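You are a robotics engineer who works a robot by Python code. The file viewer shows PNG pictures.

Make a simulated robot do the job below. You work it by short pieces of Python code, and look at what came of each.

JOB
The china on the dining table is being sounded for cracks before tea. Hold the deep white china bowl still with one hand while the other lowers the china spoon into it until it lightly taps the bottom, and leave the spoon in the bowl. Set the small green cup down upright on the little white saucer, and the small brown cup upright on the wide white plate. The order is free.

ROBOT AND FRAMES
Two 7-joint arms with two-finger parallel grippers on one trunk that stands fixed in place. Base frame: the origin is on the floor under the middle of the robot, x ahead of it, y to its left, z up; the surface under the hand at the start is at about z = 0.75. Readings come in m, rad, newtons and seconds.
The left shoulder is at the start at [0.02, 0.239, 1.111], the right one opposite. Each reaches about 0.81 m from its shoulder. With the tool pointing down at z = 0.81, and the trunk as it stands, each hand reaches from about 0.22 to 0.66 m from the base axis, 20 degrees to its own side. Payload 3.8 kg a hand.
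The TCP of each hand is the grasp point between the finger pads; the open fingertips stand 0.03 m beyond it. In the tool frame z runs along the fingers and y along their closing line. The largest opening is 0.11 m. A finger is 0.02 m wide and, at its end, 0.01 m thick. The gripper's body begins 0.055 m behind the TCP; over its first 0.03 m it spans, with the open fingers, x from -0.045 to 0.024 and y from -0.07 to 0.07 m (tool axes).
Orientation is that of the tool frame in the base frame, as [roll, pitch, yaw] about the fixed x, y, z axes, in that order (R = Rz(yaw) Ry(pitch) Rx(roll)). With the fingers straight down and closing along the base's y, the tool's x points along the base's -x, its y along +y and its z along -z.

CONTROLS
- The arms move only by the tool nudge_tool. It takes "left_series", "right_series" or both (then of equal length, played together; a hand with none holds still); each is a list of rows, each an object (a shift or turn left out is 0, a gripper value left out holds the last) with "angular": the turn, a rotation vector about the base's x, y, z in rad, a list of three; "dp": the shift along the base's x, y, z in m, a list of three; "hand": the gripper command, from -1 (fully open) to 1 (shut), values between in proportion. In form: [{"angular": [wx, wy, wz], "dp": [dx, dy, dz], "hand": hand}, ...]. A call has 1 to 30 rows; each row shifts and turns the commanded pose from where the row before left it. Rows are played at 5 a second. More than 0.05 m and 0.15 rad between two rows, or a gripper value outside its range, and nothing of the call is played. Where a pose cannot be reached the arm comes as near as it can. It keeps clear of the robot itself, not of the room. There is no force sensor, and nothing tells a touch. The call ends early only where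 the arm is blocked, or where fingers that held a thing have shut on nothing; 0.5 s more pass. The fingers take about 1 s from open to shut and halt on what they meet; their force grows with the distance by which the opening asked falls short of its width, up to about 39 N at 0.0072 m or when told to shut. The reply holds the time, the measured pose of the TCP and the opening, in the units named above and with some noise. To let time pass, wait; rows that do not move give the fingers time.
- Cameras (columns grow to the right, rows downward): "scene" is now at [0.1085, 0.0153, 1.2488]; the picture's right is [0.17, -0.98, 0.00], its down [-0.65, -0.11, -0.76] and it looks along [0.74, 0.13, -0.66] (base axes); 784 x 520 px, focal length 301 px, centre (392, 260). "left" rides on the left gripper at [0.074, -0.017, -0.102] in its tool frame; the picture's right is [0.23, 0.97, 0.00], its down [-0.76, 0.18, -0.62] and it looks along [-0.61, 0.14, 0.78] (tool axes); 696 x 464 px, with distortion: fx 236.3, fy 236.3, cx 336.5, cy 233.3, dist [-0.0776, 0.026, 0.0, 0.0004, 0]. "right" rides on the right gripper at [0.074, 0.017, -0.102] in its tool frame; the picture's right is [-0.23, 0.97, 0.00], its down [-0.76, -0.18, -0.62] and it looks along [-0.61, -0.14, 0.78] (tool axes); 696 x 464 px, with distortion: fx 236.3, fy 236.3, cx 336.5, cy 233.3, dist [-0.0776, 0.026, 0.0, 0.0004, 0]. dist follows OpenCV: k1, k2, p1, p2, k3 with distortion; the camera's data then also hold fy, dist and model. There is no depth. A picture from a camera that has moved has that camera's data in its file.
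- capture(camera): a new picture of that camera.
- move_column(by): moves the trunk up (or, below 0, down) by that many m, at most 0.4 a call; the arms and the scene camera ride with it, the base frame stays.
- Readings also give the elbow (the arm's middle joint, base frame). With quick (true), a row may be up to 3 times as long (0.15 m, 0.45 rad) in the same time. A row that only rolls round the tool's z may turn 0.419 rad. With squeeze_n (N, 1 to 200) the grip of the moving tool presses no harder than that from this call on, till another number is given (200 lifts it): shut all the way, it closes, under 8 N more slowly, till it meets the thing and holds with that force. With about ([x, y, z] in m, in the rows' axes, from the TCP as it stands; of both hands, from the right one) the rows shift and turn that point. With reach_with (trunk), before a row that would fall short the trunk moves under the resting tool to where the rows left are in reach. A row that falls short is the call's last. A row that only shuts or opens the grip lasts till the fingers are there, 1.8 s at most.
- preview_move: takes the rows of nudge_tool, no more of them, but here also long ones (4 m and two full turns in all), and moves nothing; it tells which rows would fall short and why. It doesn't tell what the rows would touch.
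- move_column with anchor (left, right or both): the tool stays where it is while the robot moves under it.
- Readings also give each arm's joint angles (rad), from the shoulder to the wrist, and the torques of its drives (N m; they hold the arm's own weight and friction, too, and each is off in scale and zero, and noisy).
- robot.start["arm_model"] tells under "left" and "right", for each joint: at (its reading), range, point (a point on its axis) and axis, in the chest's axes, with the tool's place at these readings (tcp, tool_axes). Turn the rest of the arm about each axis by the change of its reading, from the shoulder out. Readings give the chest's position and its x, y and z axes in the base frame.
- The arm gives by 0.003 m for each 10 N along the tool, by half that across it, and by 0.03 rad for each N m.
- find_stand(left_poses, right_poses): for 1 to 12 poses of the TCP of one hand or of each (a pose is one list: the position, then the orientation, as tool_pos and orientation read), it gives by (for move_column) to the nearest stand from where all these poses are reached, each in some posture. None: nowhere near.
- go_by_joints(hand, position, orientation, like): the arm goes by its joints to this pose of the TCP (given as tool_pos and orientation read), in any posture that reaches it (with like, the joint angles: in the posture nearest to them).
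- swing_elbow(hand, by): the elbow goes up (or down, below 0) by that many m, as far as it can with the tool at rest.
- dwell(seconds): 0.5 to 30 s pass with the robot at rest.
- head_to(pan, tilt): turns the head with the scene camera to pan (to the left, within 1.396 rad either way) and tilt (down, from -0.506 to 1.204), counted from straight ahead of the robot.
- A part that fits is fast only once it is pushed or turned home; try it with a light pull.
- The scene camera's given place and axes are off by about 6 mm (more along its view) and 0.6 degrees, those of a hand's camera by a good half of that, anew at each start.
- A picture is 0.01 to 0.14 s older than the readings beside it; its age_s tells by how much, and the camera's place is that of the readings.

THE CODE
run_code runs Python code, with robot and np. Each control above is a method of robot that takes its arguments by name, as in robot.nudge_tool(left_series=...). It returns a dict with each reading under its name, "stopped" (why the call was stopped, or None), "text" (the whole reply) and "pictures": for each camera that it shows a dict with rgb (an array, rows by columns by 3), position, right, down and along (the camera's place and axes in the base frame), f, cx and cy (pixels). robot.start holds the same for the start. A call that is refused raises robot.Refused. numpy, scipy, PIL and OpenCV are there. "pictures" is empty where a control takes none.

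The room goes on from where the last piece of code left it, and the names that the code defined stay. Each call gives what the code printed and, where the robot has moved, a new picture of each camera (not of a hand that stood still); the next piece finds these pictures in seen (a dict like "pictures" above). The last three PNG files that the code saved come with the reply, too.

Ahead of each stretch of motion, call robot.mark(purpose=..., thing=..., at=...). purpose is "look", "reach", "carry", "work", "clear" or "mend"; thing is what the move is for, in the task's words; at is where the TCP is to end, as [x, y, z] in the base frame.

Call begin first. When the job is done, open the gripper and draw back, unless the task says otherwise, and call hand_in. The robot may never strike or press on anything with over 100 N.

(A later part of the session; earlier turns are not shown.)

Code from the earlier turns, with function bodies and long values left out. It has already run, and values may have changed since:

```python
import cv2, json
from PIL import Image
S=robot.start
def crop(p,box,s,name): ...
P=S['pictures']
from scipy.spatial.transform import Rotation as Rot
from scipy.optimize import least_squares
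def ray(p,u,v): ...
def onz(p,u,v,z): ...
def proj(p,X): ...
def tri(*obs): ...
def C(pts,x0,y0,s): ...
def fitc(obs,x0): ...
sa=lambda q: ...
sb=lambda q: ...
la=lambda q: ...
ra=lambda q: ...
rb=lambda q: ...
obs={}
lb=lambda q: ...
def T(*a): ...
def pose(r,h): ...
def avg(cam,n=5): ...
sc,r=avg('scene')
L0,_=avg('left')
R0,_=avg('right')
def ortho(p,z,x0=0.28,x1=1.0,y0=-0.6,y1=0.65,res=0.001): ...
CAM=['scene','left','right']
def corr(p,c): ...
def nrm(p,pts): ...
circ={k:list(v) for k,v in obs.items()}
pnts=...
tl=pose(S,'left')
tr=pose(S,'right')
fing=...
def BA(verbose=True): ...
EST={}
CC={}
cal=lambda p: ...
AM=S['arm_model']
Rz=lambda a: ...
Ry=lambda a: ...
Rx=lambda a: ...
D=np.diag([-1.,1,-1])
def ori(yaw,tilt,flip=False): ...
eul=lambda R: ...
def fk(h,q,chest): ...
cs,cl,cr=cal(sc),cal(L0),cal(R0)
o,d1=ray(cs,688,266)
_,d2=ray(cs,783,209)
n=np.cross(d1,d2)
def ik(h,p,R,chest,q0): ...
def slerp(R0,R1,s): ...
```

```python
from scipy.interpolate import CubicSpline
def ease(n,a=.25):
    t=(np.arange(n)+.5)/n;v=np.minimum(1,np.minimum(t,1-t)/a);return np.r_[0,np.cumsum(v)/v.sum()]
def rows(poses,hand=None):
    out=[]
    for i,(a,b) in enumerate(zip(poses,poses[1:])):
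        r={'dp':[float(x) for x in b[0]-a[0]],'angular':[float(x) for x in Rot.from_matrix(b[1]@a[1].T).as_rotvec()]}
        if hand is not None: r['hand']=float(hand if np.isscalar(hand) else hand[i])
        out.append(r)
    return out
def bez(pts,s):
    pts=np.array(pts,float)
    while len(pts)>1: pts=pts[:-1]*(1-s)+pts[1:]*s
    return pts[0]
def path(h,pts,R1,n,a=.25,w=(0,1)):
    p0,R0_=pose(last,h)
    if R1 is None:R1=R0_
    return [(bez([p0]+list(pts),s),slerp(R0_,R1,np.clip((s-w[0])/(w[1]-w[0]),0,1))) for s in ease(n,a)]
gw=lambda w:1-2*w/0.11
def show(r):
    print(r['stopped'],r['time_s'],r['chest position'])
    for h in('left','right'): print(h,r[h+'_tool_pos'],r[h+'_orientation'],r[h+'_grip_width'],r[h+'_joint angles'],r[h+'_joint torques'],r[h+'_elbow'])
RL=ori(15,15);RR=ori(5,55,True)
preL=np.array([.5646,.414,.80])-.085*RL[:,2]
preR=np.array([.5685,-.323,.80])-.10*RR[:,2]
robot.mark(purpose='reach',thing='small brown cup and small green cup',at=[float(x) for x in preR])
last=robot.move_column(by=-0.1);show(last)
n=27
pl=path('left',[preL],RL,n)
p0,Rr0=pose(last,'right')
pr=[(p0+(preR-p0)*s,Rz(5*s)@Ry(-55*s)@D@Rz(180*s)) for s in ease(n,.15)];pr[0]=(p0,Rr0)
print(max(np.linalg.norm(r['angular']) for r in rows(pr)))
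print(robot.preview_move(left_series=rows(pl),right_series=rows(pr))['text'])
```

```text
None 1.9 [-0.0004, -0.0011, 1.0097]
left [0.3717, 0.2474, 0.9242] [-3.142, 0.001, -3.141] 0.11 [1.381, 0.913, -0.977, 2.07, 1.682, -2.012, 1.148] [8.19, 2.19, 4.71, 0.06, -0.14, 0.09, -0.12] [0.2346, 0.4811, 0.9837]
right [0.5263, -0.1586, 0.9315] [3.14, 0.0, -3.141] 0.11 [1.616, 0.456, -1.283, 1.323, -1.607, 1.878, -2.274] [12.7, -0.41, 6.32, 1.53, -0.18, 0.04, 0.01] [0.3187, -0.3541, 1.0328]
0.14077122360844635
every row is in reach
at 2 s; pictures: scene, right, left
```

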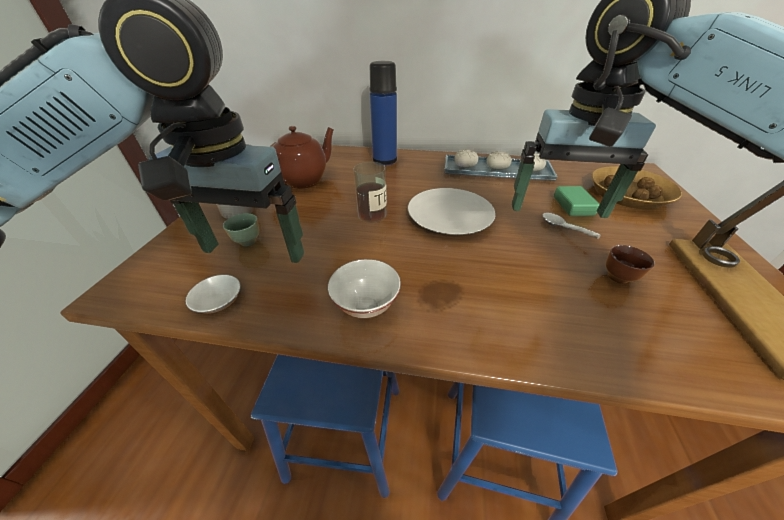

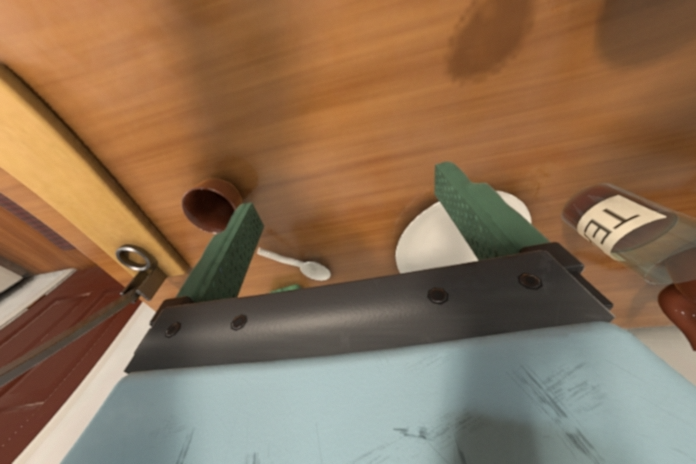

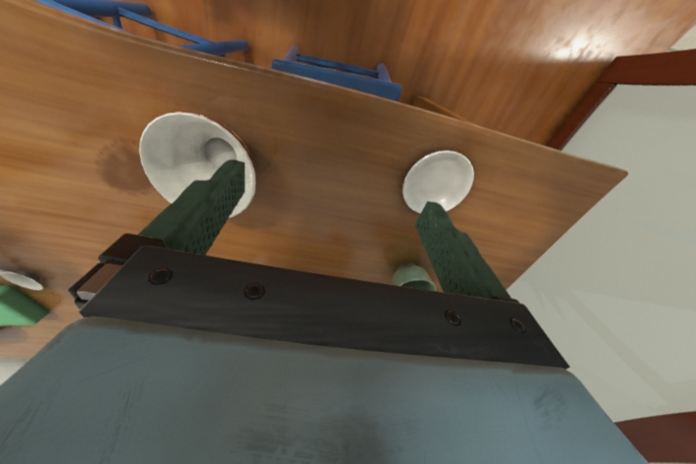

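```python
V={}
def snap(name,cams=CAM,n=5):
    global last
    out={};rs=[]
    for c in cams:
        ps=[robot.capture(camera=c) for _ in range(n)];rs+=ps
        q=[r['pictures'][c] for r in ps];p=dict(q[-1]);p['cam']=c
        p['rgb']=np.mean([a['rgb'] for a in q],0).round().astype(np.uint8)
        for k in('position','right','down','along'): p[k]=np.mean([a[k] for a in q],0)
        p['sd']=np.std([a['position'] for a in q],0)
        out[c]=p
    out['r']=last;V[name]=out;return out
v1=snap('low');print([v1[c]['sd'] for c in CAM],r.keys())
robot.mark(purpose='reach',thing='small brown cup and small green cup',at=[float(x) for x in preR])
last=robot.nudge_tool(left_series=rows(pl),right_series=rows(pr));show(last)
v2=snap('pre')
crop(v1['scene'],(300,240,430,340),8,'a.png')
crop(v1['scene'],(520,180,680,300),7,'b.png')
```

```text
[array([0., 0., 0.]), array([0., 0., 0.]), array([0., 0., 0.])] dict_keys(['stopped', 'text', 'taken', 'pictures'])
None 7.6 [0.0003, -0.0003, 1.0097]
left [0.5428, 0.4065, 0.8819] [3.139, 0.262, -2.881] 0.11 [1.499, 0.99, -1.286, 1.45, 1.333, -1.588, 0.691] [10.02, 1.79, 5.86, 1.17, -0.23, 0.19, -0.06] [0.2247, 0.4925, 1.0038]
right [0.4906, -0.33, 0.8579] [3.139, -0.959, 0.094] 0.11 [1.065, 1.335, -1.155, 2.199, -2.475, 0.93, 1.011] [7.05, 3.12, 6.95, 1.85, -0.61, -0.5, -0.04] [0.1138, -0.5454, 0.9696]
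at 8 s; pictures: scene, right, left, a.png, b.png
```

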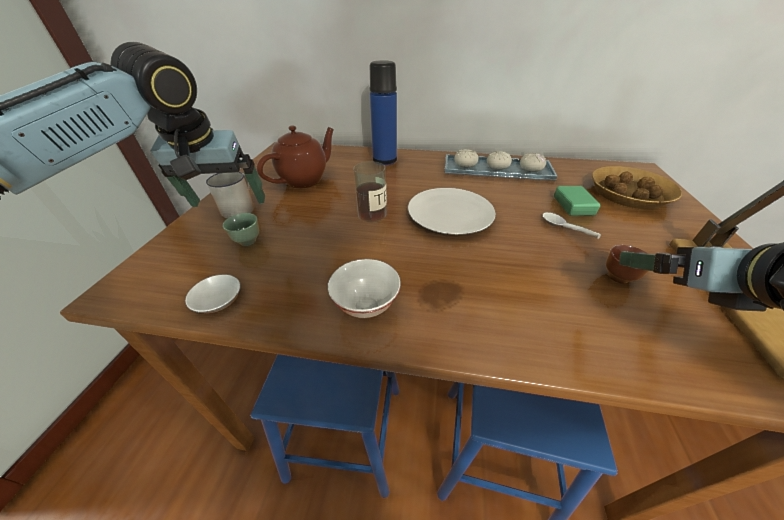

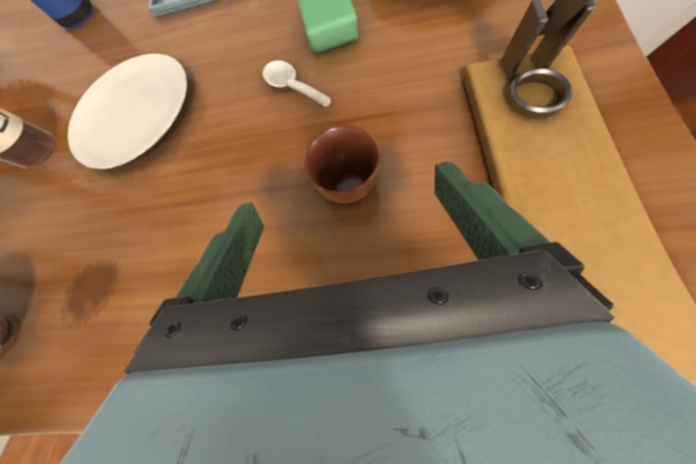

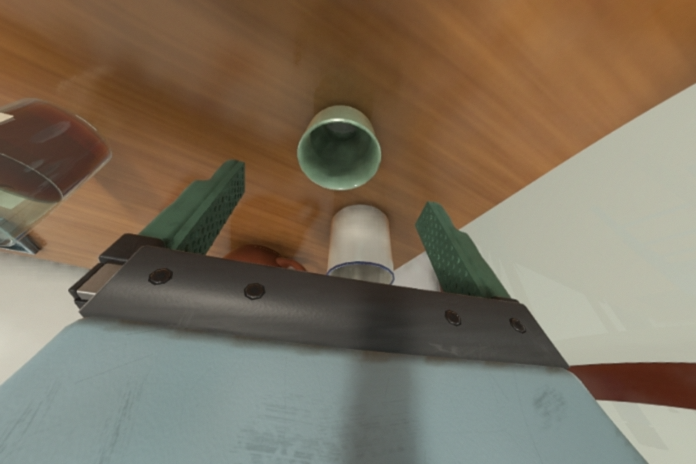

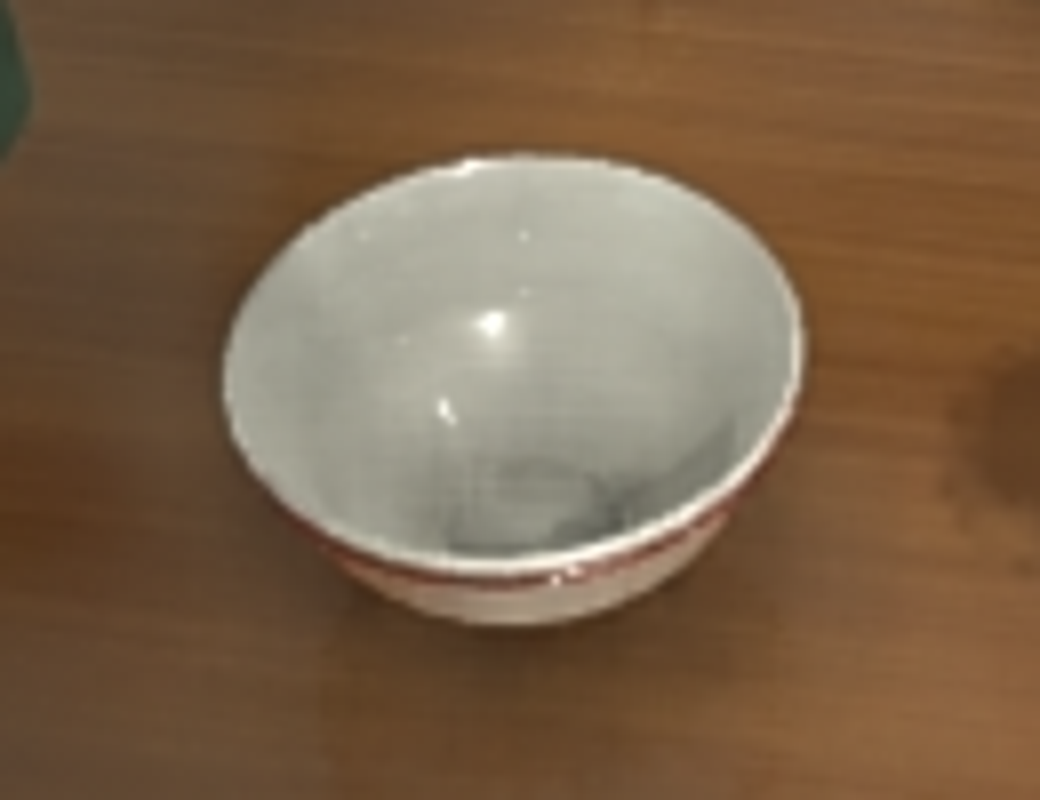

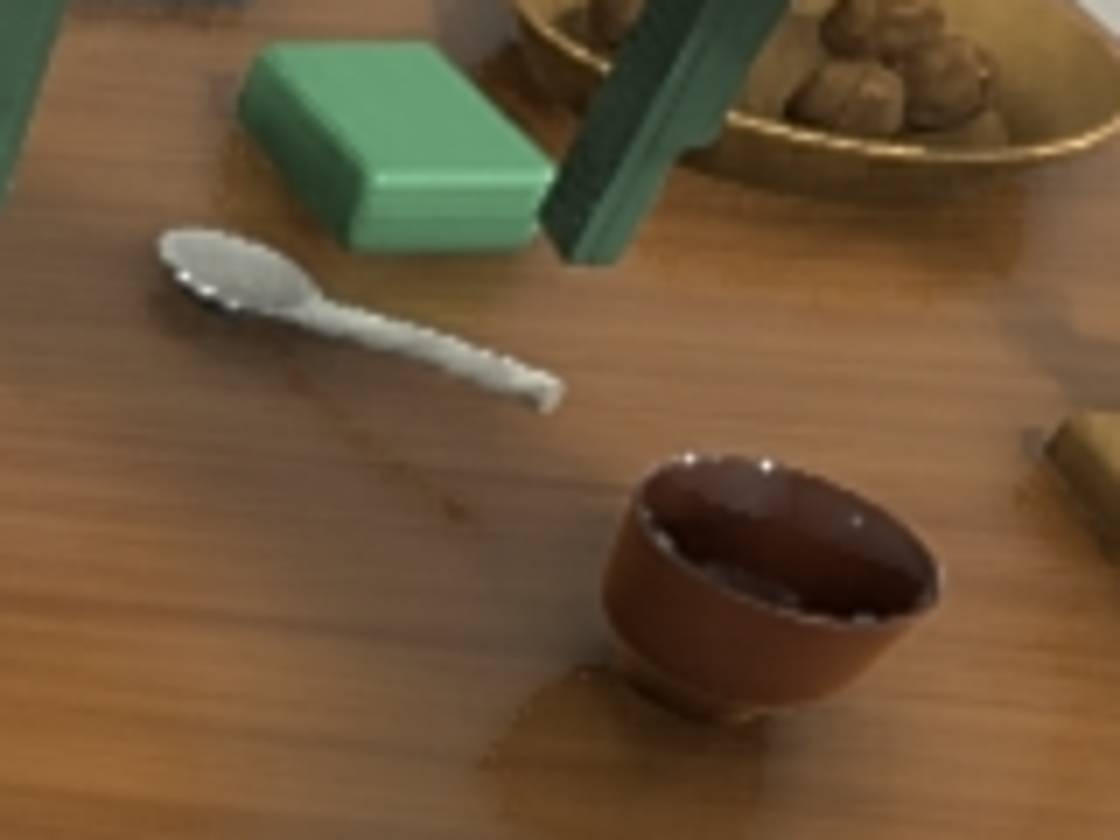

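```python
def over(p,box,s,name,circles=(),points=(),lines=()):
    im=np.array(Image.fromarray(p['rgb']).crop(box).resize(((box[2]-box[0])*s,(box[3]-box[1])*s),Image.BICUBIC));q=cal(p)
    px=lambda X:np.round((proj(q,X)+.25-box[:2])*s).astype(int)
    for c in circles:
        a=np.linspace(0,2*np.pi,40,endpoint=False)
        for u in px(np.array(c[:3])+c[3]*np.c_[np.cos(a),np.sin(a),0*a]): cv2.circle(im,tuple(map(int,u)),2,(0,255,255),-1)
    for X in points: cv2.circle(im,tuple(map(int,px(X)[0])),3,(255,0,255),-1)
    for l in lines: cv2.polylines(im,[px(l).astype(np.int32)],False,(0,0,255),1)
    Image.fromarray(im).save(name)
cs_=[EST[k] for k in circ];ps_=[EST[k] for k in pnts]
over(v2['left'],(280,90,410,200),8,'a.png',cs_,ps_)
over(v2['right'],(250,40,400,210),6,'b.png',cs_,ps_)
over(v2['right'],(50,40,210,180),7,'c.png',cs_,ps_)
```

```text
Traceback (most recent call last):
  File "code10", line 12, in <module>
    over(v2['left'],(280,90,410,200),8,'a.png',cs_,ps_)
    ~~~~^^^^^^^^^^^^^^^^^^^^^^^^^^^^^^^^^^^^^^^^^^^^^^^
  File "code10", line 7, in over
    for u in px(np.array(c[:3])+c[3]*np.c_[np.cos(a),np.sin(a),0*a]): cv2.circle(im,tuple(map(int,u)),2,(0,255,255),-1)
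                                                                      ~~~~~~~~~~^^^^^^^^^^^^^^^^^^^^^^^^^^^^^^^^^^^^^^^
cv2.error: OpenCV(4.12.0) :-1: error: (-5:Bad argument) in function 'circle'
> Overload resolution failed:
>  - Can't parse 'center'. Sequence item with index 0 has a wrong type
>  - Can't parse 'center'. Sequence item with index 0 has a wrong type
at 8 s; pictures: none, as the robot has not moved
```

```python
def over(p,box,s,name,circles=(),points=(),lines=()):
    im=np.array(Image.fromarray(p['rgb']).crop(box).resize(((box[2]-box[0])*s,(box[3]-box[1])*s),Image.BICUBIC));q=cal(p)
    px=lambda X:np.round(np.clip((proj(q,X)+.25-box[:2])*s,-9999,9999)).astype(int)
    for c in circles:
        a=np.linspace(0,2*np.pi,40,endpoint=False)
        for u in px(np.array(c[:3])+c[3]*np.c_[np.cos(a),np.sin(a),0*a]): cv2.circle(im,tuple(map(int,u)),2,(0,255,255),-1)
    for X in points: cv2.circle(im,tuple(map(int,px(X)[0])),3,(255,0,255),-1)
    for l in lines: cv2.polylines(im,[px(l).astype(np.int32)],False,(0,0,255),1)
    Image.fromarray(im).save(name)
over(v2['left'],(280,90,410,200),8,'a.png',cs_,ps_)
over(v2['right'],(250,40,400,210),6,'b.png',cs_,ps_)
over(v2['right'],(50,40,210,180),7,'c.png',cs_,ps_)
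```

```text
at 8 s; pictures: a.png, b.png, c.png
```

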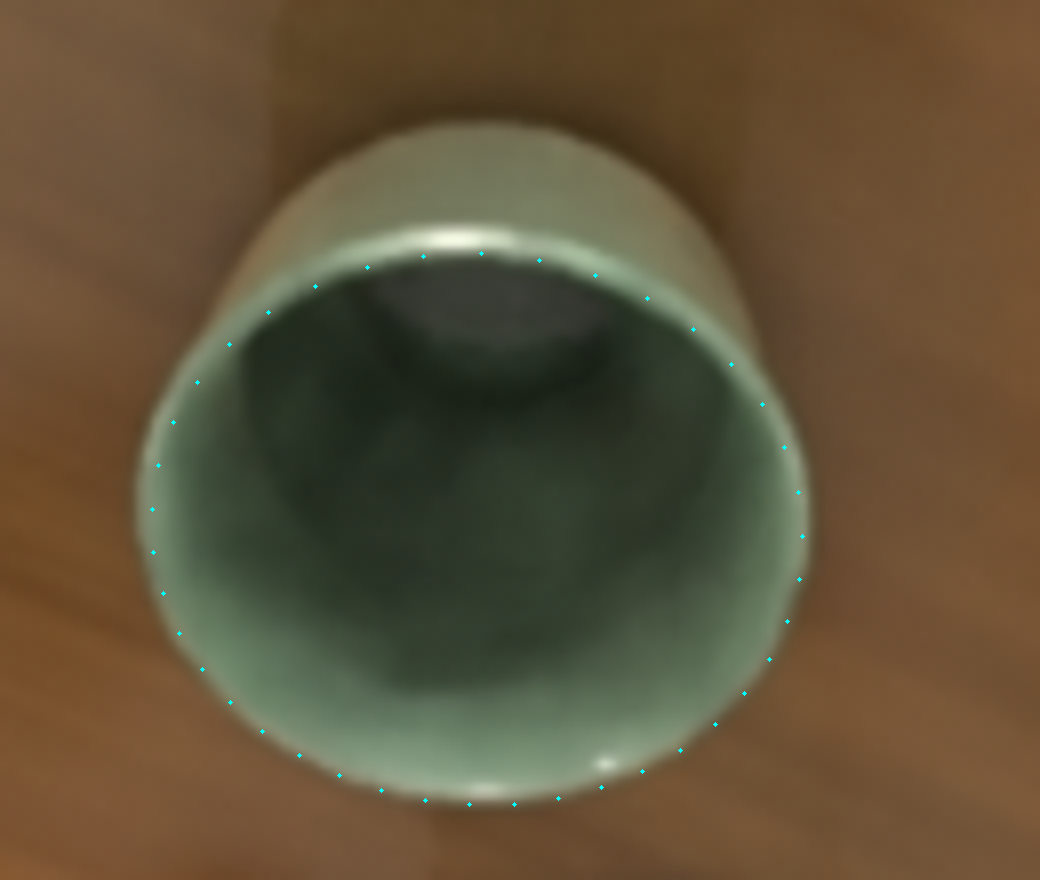

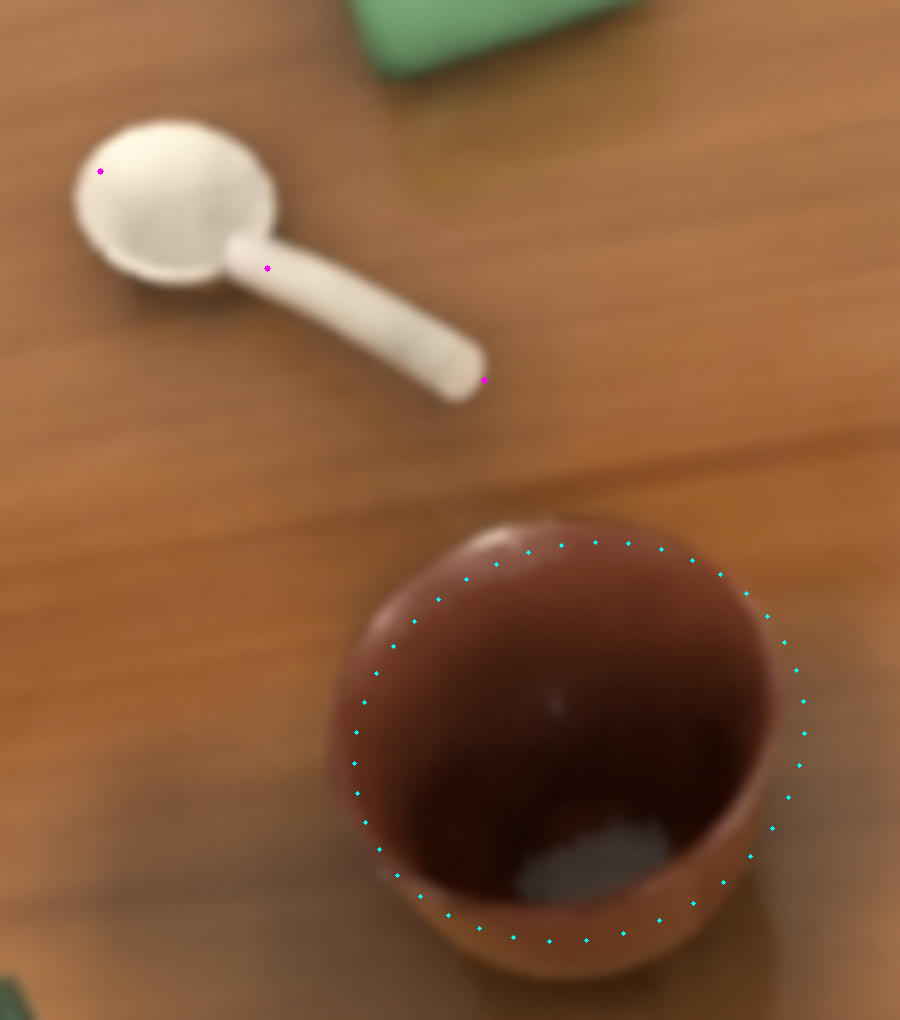

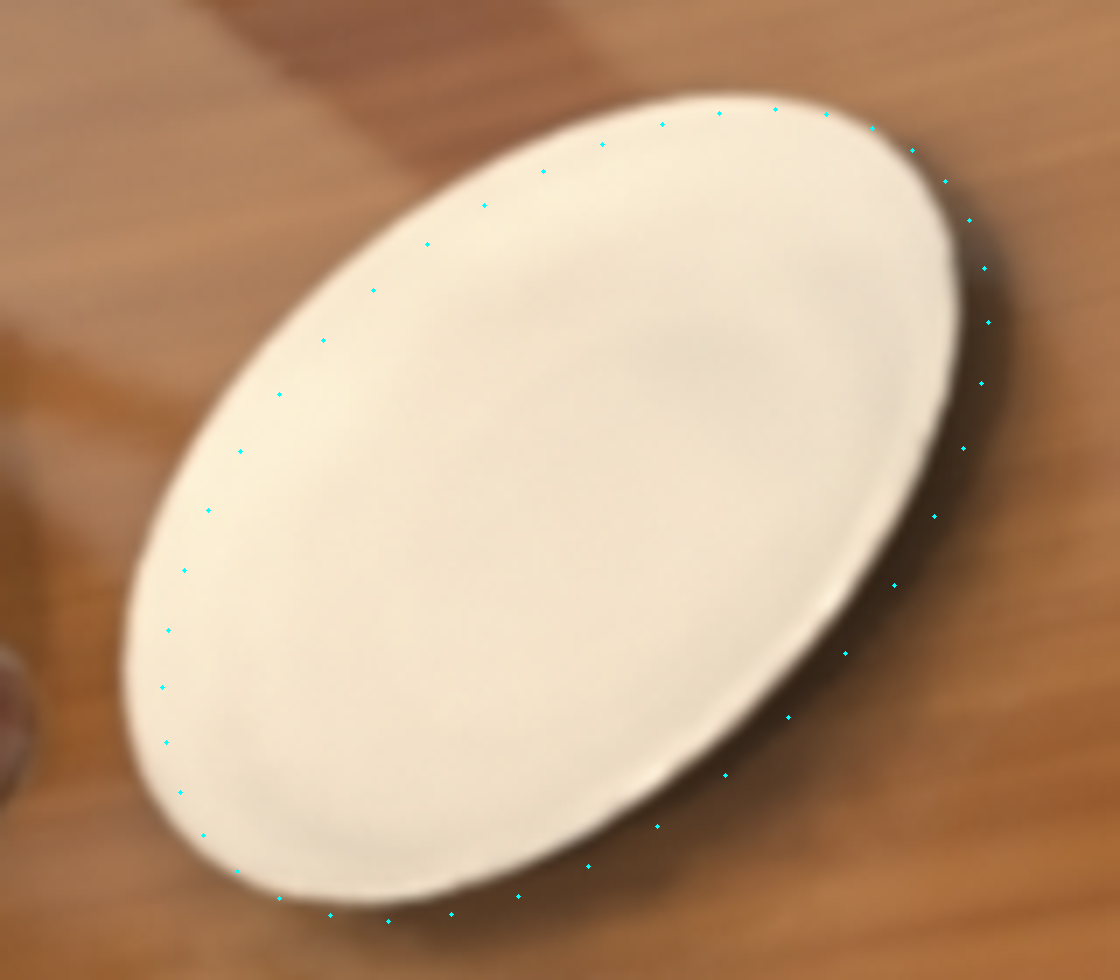

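```python
from scipy.ndimage import map_coordinates,gaussian_filter1d
def edges(p,c,w=6,n=48):
    q=cal(p);a=np.linspace(0,2*np.pi,n,endpoint=False);g=lambda a:proj(q,np.array(c[:3])+c[3]*np.c_[np.cos(a),np.sin(a),0*a])
    u=g(a);t=g(a+.01)-u;t/=np.linalg.norm(t,axis=1)[:,None];nn=np.c_[t[:,1],-t[:,0]]
    if (u[0]-u.mean(0))@nn[0]<0: nn=-nn
    s=np.arange(-w-3,w+3.01,.2);out=[]
    for ui,ni in zip(u,nn):
        xy=ui+s[:,None]*ni
        if xy.min()<2 or xy[:,0].max()>p['rgb'].shape[1]-3 or xy[:,1].max()>p['rgb'].shape[0]-3: continue
        col=np.array([map_coordinates(p['rgb'][...,k].astype(float),[xy[:,1]-.25,xy[:,0]-.25],order=1) for k in range(3)])
        d=gaussian_filter1d(col[2],3,order=1);i=15+np.argmin(d[15:-15])
        if col[2,i-10]>110 and col[2,i-10]-col[2,i+12]>60 and col[0,i+14]>1.2*col[1,i+14]: out.append(tuple(xy[i]))
    return (p,out)
circ['green'].append((v2['left'],C([(137,500),(165,385),(260,290),(360,242),(460,228),(600,260),(720,335),(790,425),(810,520),(760,675),(640,770),(480,802),(300,752),(180,640)],280,90,8)))
b2=lambda q:(v2['right'],C(q,250,40,6))
circ['brown'].append(b2([(328,735),(360,635),(450,552),(560,518),(670,538),(750,610),(779,700),(750,810),(660,888),(540,915),(430,900),(355,835)]))
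s1=lambda q:(v1['scene'],C(q,520,180,7))
circ['brown'].append(s1([(636,497),(660,466),(720,455),(800,470),(890,515),(941,580),(915,617),(850,626),(760,605),(675,560)]))
pnts['end']+=[b2([(462,366)]),s1([(553,392)])];pnts['neck']+=[b2([(245,255)]),s1([(305,308)])];pnts['tip']+=[b2([(93,152)]),s1([(162,240)])]
pnts['T_stain']+=[(v1['scene'],[(440,294)]),(v2['right'],[(90,291)])]
pnts['T_corner']+=[(v1['scene'],[(61,312)]),(v1['left'],[(627.5,172)])]
BA(False)
for k,ps in dict(plate=[sc,R0,v1['right'],v2['right'],v1['scene'],v2['scene']],saucer=[sc,L0,v1['left'],v1['scene'],v2['scene']],bowl=[sc,L0,v1['left'],v1['scene'],v2['scene']]).items():
    circ[k]=[e for e in [edges(p,EST[k],3) for p in ps] if len(e[1])>5];print(k,[len(e[1]) for e in circ[k]])
BA()
```

```text
plate [48, 38, 19, 48, 48, 48]
saucer [48, 48, 42, 48, 48]
bowl [46, 42, 38, 43, 45]
  bowl scene 0.46;  bowl left 0.21;  bowl left 0.29;  bowl scene 0.14;  bowl scene 0.17;  saucer scene 0.2;  saucer left 0.18;  saucer left 0.17;  saucer scene 0.16;  saucer scene 0.12;  green scene 0.27;  green left 0.3;  green left 0.35;  brown scene 0.22;  brown right 0.41;  brown right 0.45;  brown scene 0.3;  plate scene 0.22;  plate right 0.41;  plate right 0.73;  plate right 0.49;  plate scene 0.24;  plate scene 0.25; ! T_stain left [-0.1491  2.849 ]
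 ! T_stain right [-0.4545  1.4426]
 ! T_stain right [-0.107   1.8808]

{'scene': array([-0.0034,  0.0005,  0.0008, -0.005 , -0.0025,  0.0093]), 'left': array([0.0002, 0.0036, 0.0031, 0.0046, 0.0011, 0.0018]), 'right': array([-0.007 , -0.0001,  0.0007, -0.0033,  0.0112, -0.0009])} [0.7546 0.0093 0.0562 0.0263] [0.0016 0.0003 0.0004 0.001 ]
bowl [0.4251 0.1195 0.8111 0.0562] [0.0009 0.0005 0.0015 0.0003]
saucer [0.3988 0.3777 0.7734 0.0422] [0.0011 0.0012 0.0021 0.0003]
green [0.56   0.4114 0.8062 0.0326] [0.0018 0.0009 0.0027 0.0005]
brown [ 0.5687 -0.3209  0.8046  0.0322] [0.001  0.0004 0.0015 0.0003]
plate [ 0.7293 -0.0114  0.7729  0.1002] [0.0015 0.0007 0.0017 0.0004]
end [ 0.6581 -0.3061  0.781 ] [0.0014 0.0007 0.0017]
neck [ 0.714  -0.2586  0.7659] [0.0016 0.0008 0.0018]
tip [ 0.7527 -0.2223  0.766 ] [0.0019 0.0008 0.0019]
bb [0.4243 0.1197 0.7578] [0.0019 0.0011 0.0038]
T_stain [ 0.471  -0.0004  0.7547] [0.0016 0.0008 0.0016]
T_corner [0.3314 0.6219 0.7546] [0.0014 0.0026 0.0016]
sp1 [ 0.7789 -0.3442  0.7851] [0.0036 0.0029 0.0029]
sp2 [ 0.8389 -0.2636  0.7971] [0.0119 0.0043 0.0091]
sp3 [ 0.869  -0.3295  0.7853] [0.0058 0.0043 0.0037]
lab [0.6633 0.167  0.8387] [0.0025 0.0024 0.0029]
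lab2 [0.6644 0.1678 0.7884] [0.0027 0.0025 0.0034]
at 8 s; pictures: none, as the robot has not moved
```

```python
fl=lambda v:[float(x) for x in v]
gL=np.array([.5605,.4116,.804])-.004*RL[:,2]
gR=np.array([.5687,-.321,.796])-.008*RR[:,2]
robot.mark(purpose='reach',thing='small brown cup and small green cup',at=fl(gR))
n=8;hd=np.linspace(-1,gw(.09),n)
a=rows(path('left',[gL],RL,n),hd)+[{'hand':1}]
b=rows(path('right',[gR],RR,n),hd)+[{'hand':1}]
last=robot.nudge_tool(left_series=a,right_series=b,squeeze_n=9);show(last)
v3=snap('grip')
```

```text
None 11.7 [0.0001, 0.0011, 1.0108]
left [0.5618, 0.4119, 0.8079] [3.139, 0.259, -2.876] 0.0642 [1.367, 0.949, -1.311, 1.358, 1.276, -1.433, 0.658] [10.51, 2.44, 5.63, 1.06, -0.22, 0.19, -0.07] [0.2279, 0.485, 0.976]
right [0.5599, -0.3235, 0.8007] [-3.141, -0.959, 0.081] 0.0648 [1.028, 1.114, -1.21, 1.894, -2.581, 0.833, 0.983] [8.6, 3.31, 7.92, 2.65, -0.5, -0.62, 0.02] [0.168, -0.5151, 0.9352]
at 12 s; pictures: scene, right, left
```

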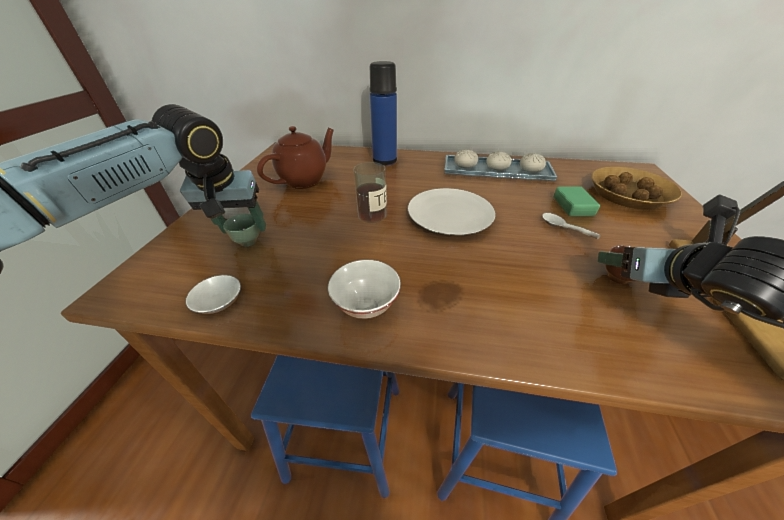

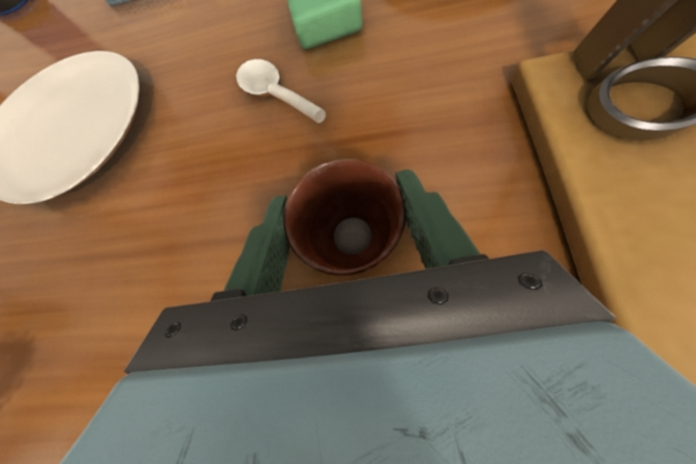

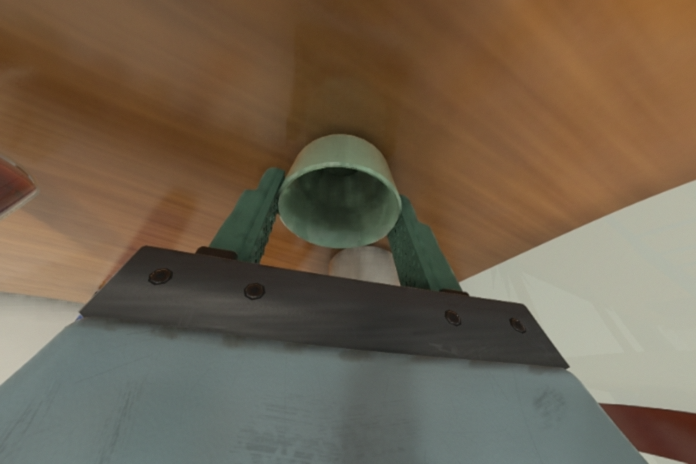

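```python
tL,RLm=pose(last,'left');tR,RRm=pose(last,'right')
offL=RL.T@(np.array([.5605,.4116,.7535])-tL);offR=RR.T@(np.array([.5687,-.322,.7535])-tR)
RP=ori(18,55,True)
eL=np.array([.3988,.3777,.7535+.025])-RL@offL
eR=np.array([.728,-.0118,.7535+.025])-RP@offR
n=18
a=rows(path('left',[tL+[0,0,.08],eL+[0,0,.07],eL],RL,n))
b=rows(path('right',[tR+[0,0,.11],eR+[-.02,-.01,.08],eR],RP,n))
t=robot.preview_move(left_series=a,right_series=b)['text'];print(t,eL,eR,max(np.linalg.norm(r['dp']) for r in b))
if t.startswith('every'):
    robot.mark(purpose='carry',thing='small brown cup to the wide white plate, small green cup to the little white saucer',at=fl(eR))
    last=robot.nudge_tool(left_series=a,right_series=b);show(last)
    v4=snap('above')
    cs_=[EST[k] for k in('plate','saucer')]
    over(v4['scene'],(160,230,270,330),8,'a.png',cs_)
    over(v4['scene'],(395,150,515,250),8,'b.png',cs_)
    over(v4['left'],(260,80,420,260),5,'c.png',cs_)
```

```text
every row is in reach [0.4001 0.378  0.8329] [ 0.7198 -0.0152  0.8257] 0.037322107853532085
None 15.6 [0.0003, -0.0011, 1.0119]
left [0.3999, 0.3788, 0.831] [-3.136, 0.261, -2.883] 0.0642 [1.326, 1.358, -1.286, 2.117, 1.333, -1.492, 1.009] [6.43, 3.45, 5.82, 0.33, -0.25, 0.12, -0.11] [0.1151, 0.5501, 0.9977]
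right [0.719, -0.0122, 0.8241] [-3.13, -0.96, 0.306] 0.0648 [1.3, 0.103, -1.272, 0.895, -2.463, 0.759, 0.651] [14.01, -1.74, 5.46, 3.68, -0.51, -0.89, 0.05] [0.3333, -0.2437, 0.9327]
at 16 s; pictures: scene, right, left, a.png, b.png, c.png
```

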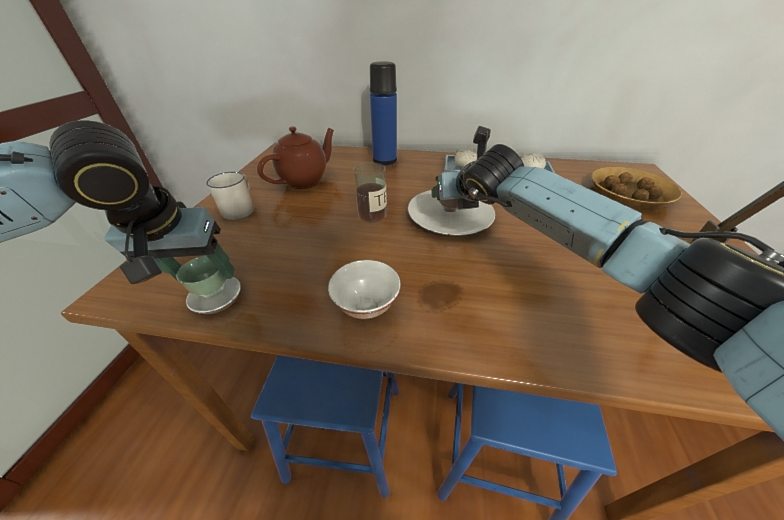

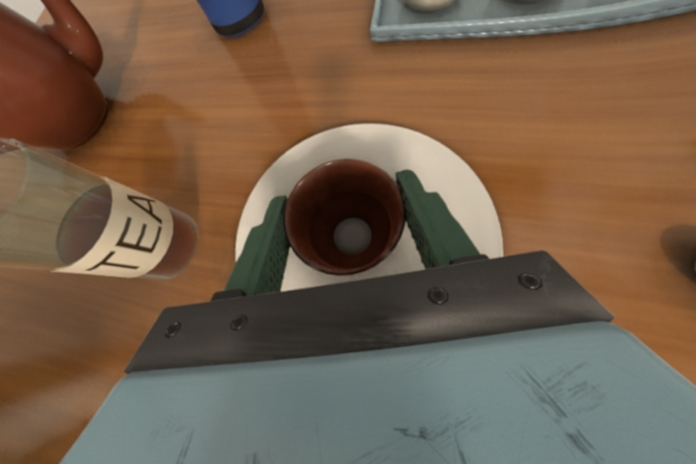

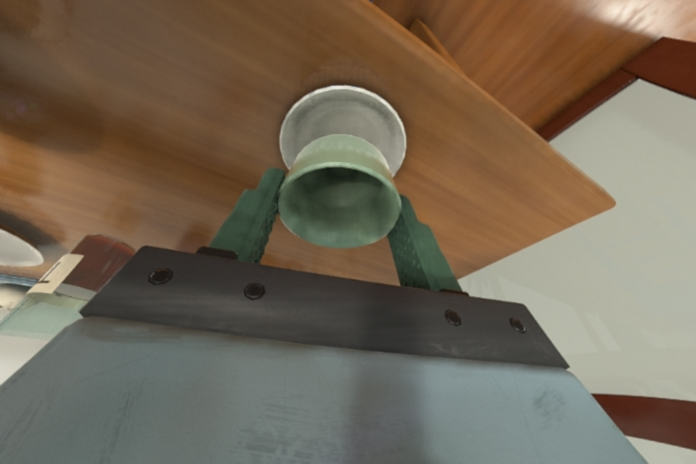

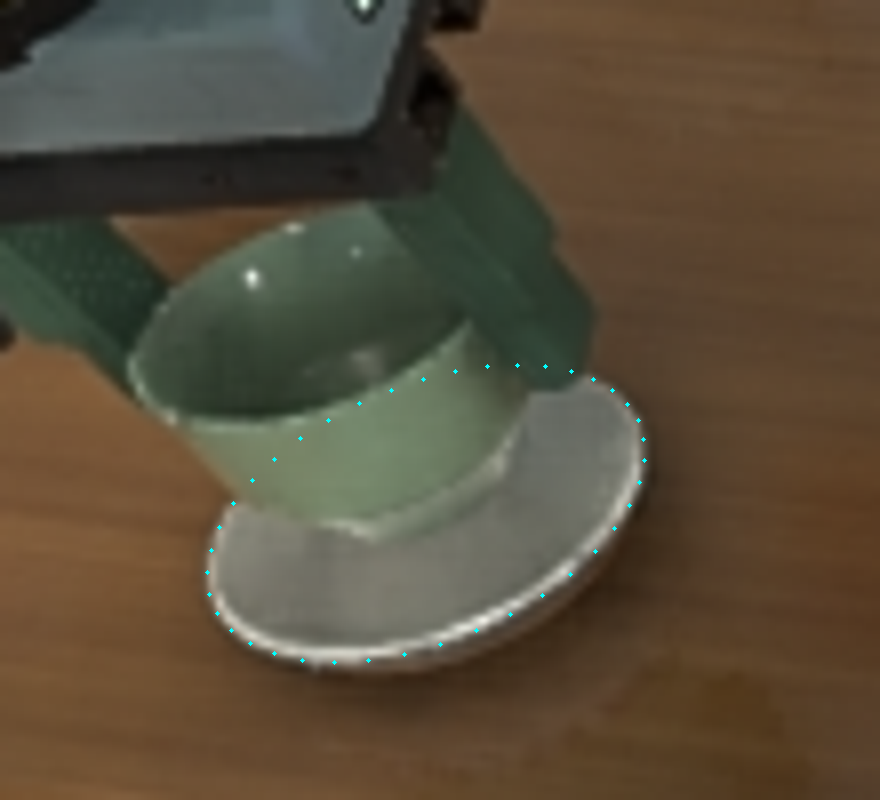

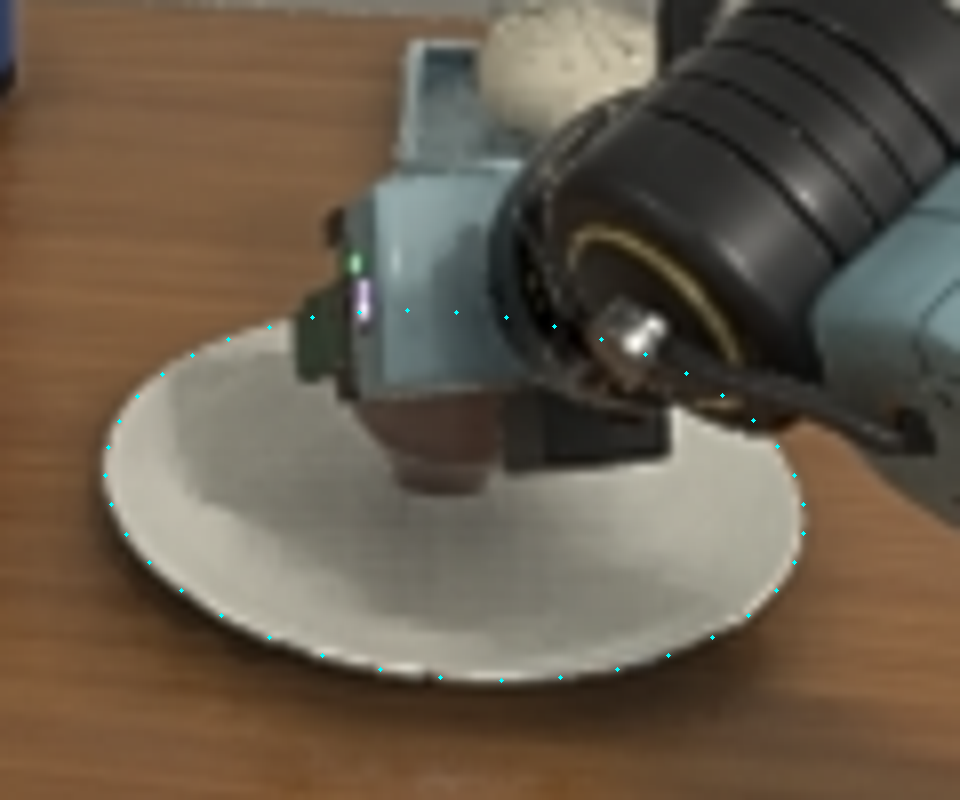

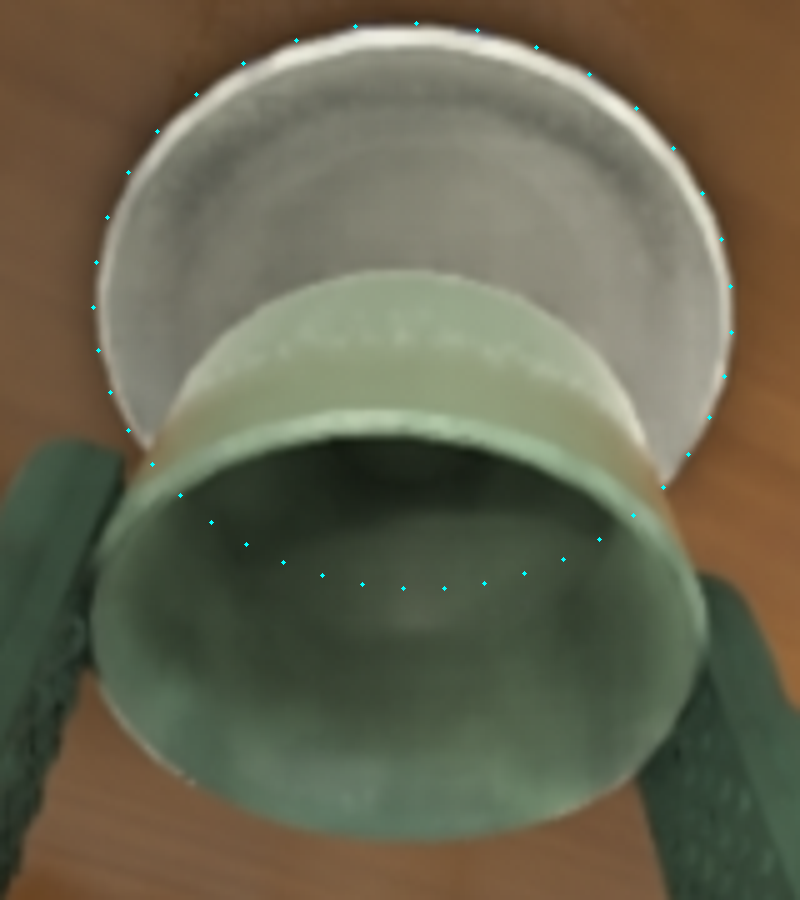

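```python
gr=C([(92,615),(120,520),(220,445),(380,410),(520,432),(640,505),(700,595),(700,680),(620,780),(520,825),(410,841),(280,822),(150,750)],260,80,5)
def fitr(p,pts,rad,x0):
    f=lambda x:[np.hypot(*(onz(p,u,v,x[2])[:2]-x[:2]))-rad for u,v in pts]
    s=least_squares(f,x0);return s.x,np.sqrt(np.mean(s.fun**2))
g=fitr(cal(v4['left']),gr,.0326,[.4,.378,.83]);print(g,fitr(cal(v3['left']),gr,.0326,[.56,.41,.8]))
e=edges(v4['left'],EST['saucer'],3);s_=fitr(cal(v4['left']),e[1],.0422,[.4,.378,.77]);print(s_)
d=np.clip(s_[0][:2]-g[0][:2],-.003,.003);print(d)
pL=np.r_[pose(last,'left')[0][:2]+d,.8079+.004];pR=np.r_[pose(last,'right')[0][:2],.8007+.004]
robot.mark(purpose='carry',thing='small brown cup onto the wide white plate, small green cup onto the little white saucer',at=fl(pR))
last=robot.nudge_tool(left_series=rows(path('left',[pL,pL],None,6,.15)),right_series=rows(path('right',[pR,pR],None,6,.15)));show(last)
v5=snap('down')
def side(ps,box,s,name): 
    im=Image.fromarray(np.hstack([p['rgb'][box[1]:box[3],box[0]:box[2]] for p in ps]));im.resize((im.width*s,im.height*s),Image.BICUBIC).save(name)
side([v4['left'],v5['left']],(260,80,420,260),4,'a.png');side([v4['right'],v5['right']],(270,140,420,290),4,'b.png');side([v4['scene'],v5['scene']],(405,160,505,250),6,'c.png')
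```

```text
(array([0.3998, 0.3794, 0.8275]), np.float64(0.0003435873496786386)) (array([0.5601, 0.412 , 0.8048]), np.float64(0.0002796699391763731))
(array([0.3992, 0.3783, 0.7729]), np.float64(8.292534421638795e-05))
[-0.0006 -0.0011]
None 17.0 [0.0, -0.0012, 1.012]
left [0.3969, 0.3776, 0.8133] [-3.138, 0.261, -2.885] 0.0642 [1.288, 1.361, -1.306, 2.126, 1.297, -1.45, 1.023] [6.13, 4.21, 5.69, 0.62, -0.37, 0.26, -0.08] [0.1176, 0.5482, 0.9928]
right [0.7199, -0.0142, 0.807] [-3.135, -0.964, 0.309] 0.0648 [1.276, 0.094, -1.278, 0.867, -2.485, 0.721, 0.656] [12.25, -1.54, 4.32, 3.36, 0.07, -0.15, 0.14] [0.3325, -0.2392, 0.9281]
at 17 s; pictures: scene, right, left, a.png, b.png, c.png
```

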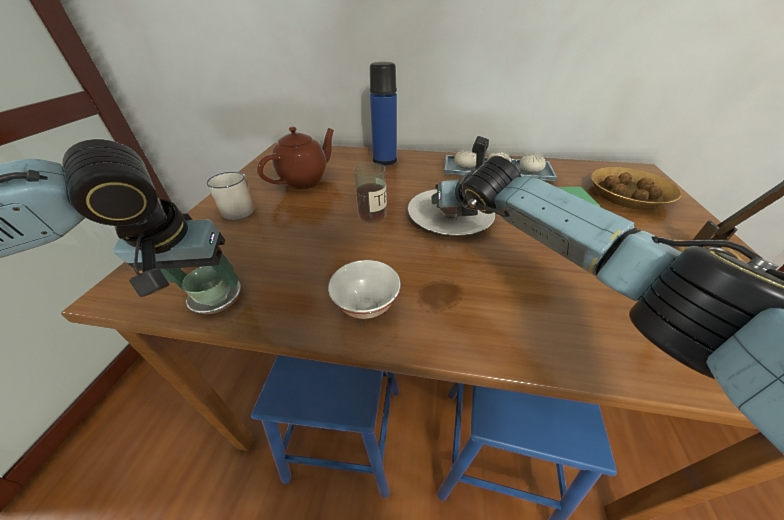

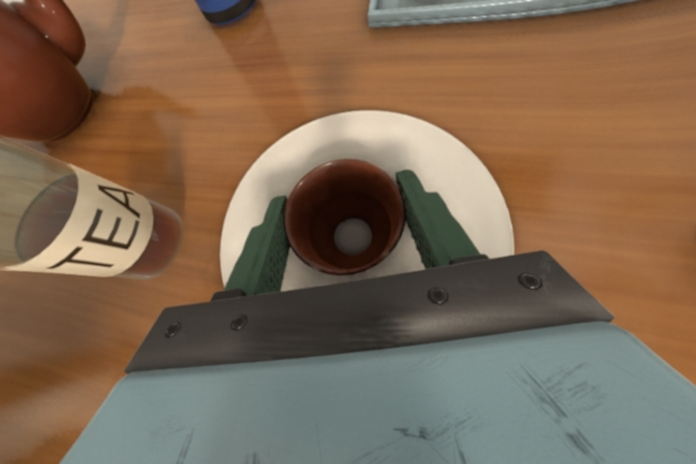

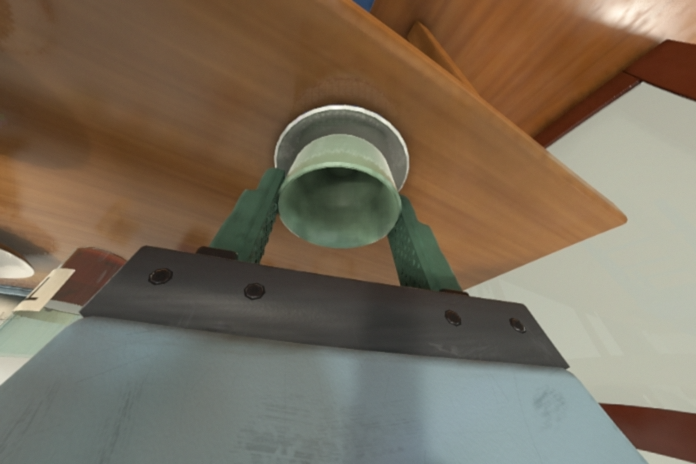

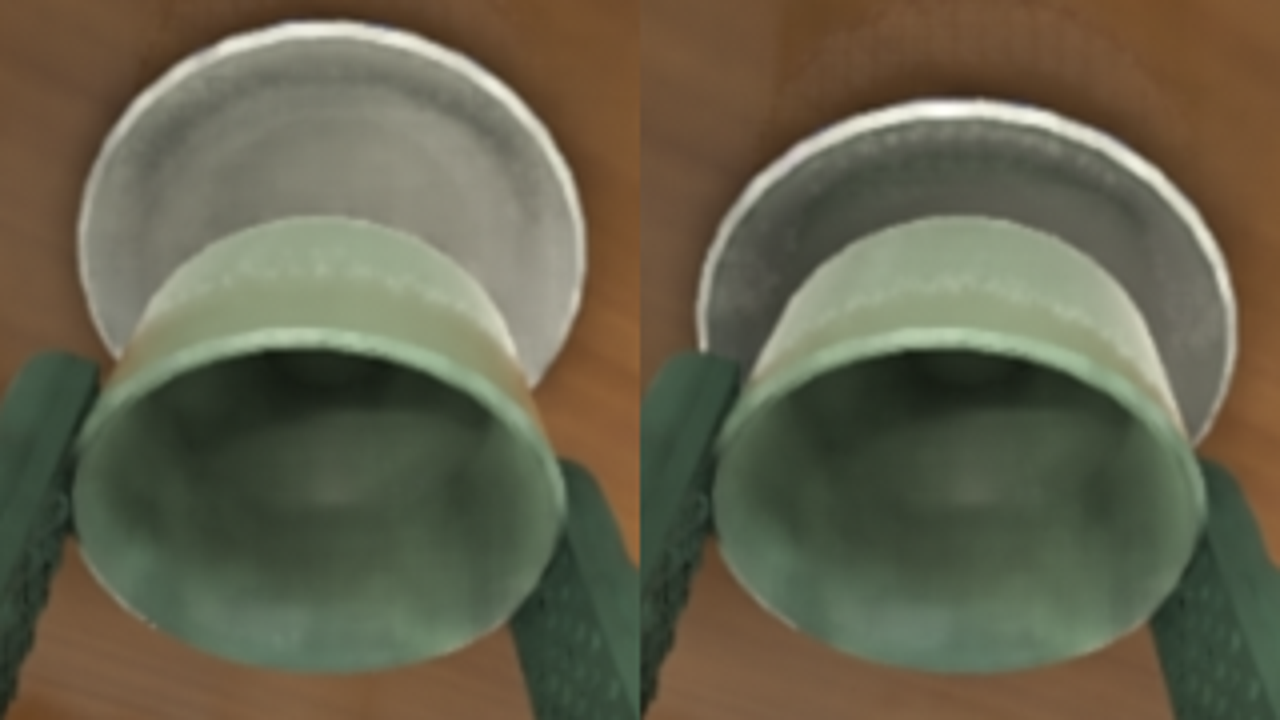

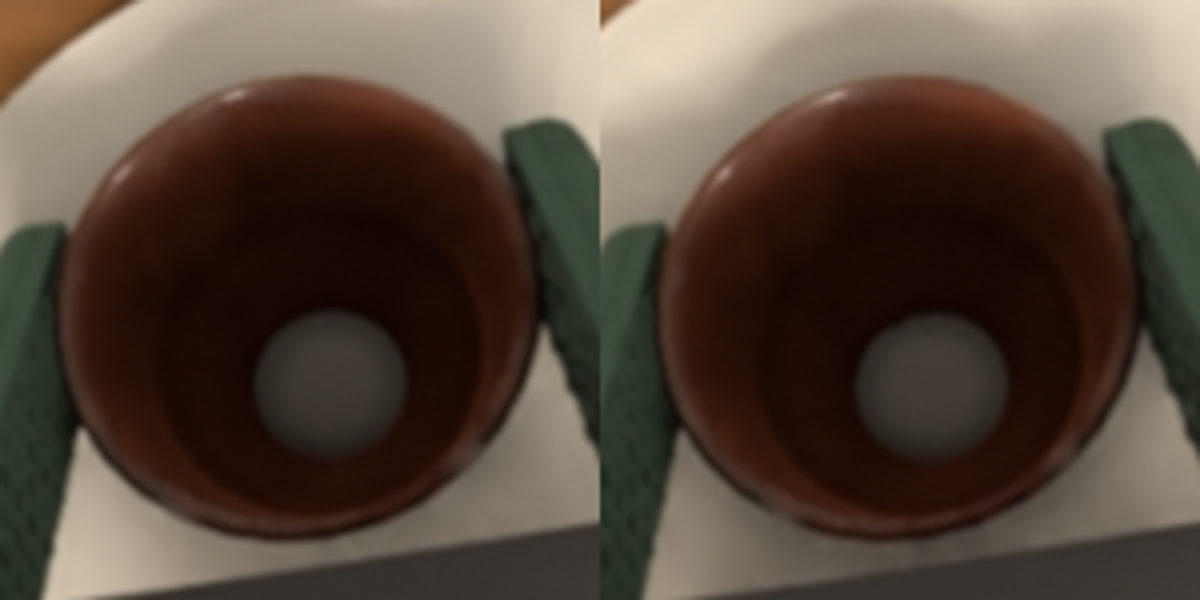

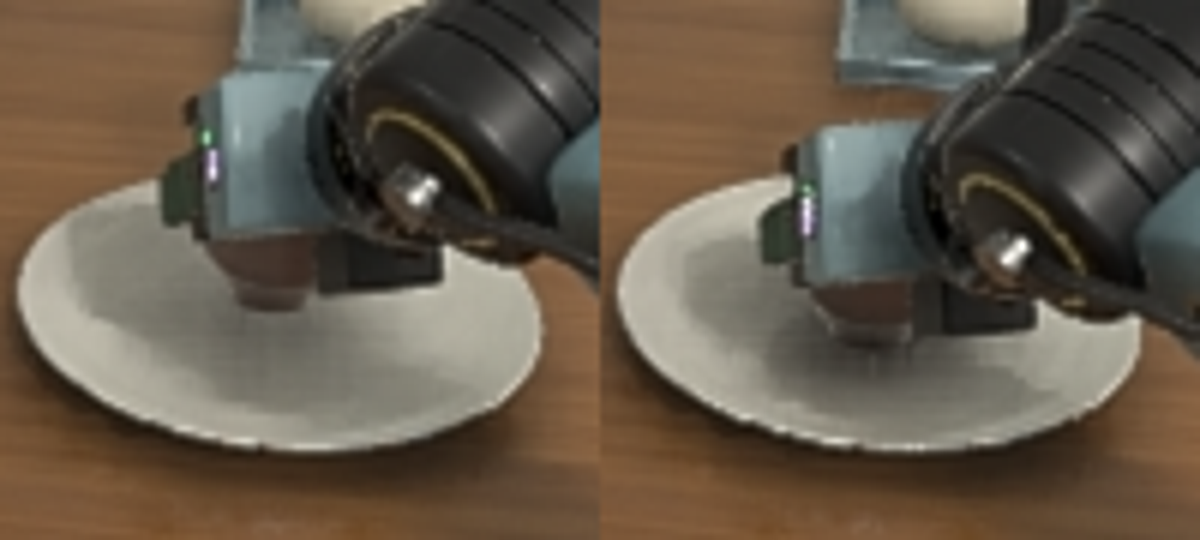

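```python
sil=C([(250,470),(290,515),(340,565),(380,595),(440,619),(510,627),(570,620),(640,596),(695,558),(735,505),(775,445)],300,240,8)
q=cal(v1['scene']);c=EST['bowl']
for z in np.arange(.812,.755,-.005):
    print(round(z,3),round(min(np.hypot(*(onz(q,u,v,z)[:2]-c[:2])) for u,v in sil),4))
over(v3['right'],(225,45,345,135),9,'a.png',[],[EST[k] for k in('end','neck','tip')])
over(v1['left'],(130,100,270,230),7,'b.png',[EST['bowl']],[EST['bb']])
over(v2['scene'],(530,200,610,250),14,'c.png',[],[EST[k] for k in('end','neck','tip')])
```

```text
0.812 0.0569
0.807 0.0549
0.802 0.0533
0.797 0.0512
0.792 0.0489
0.787 0.0469
0.782 0.0452
0.777 0.0413
0.772 0.0374
0.767 0.0335
0.762 0.0297
0.757 0.0258
at 17 s; pictures: a.png, b.png, c.png
```

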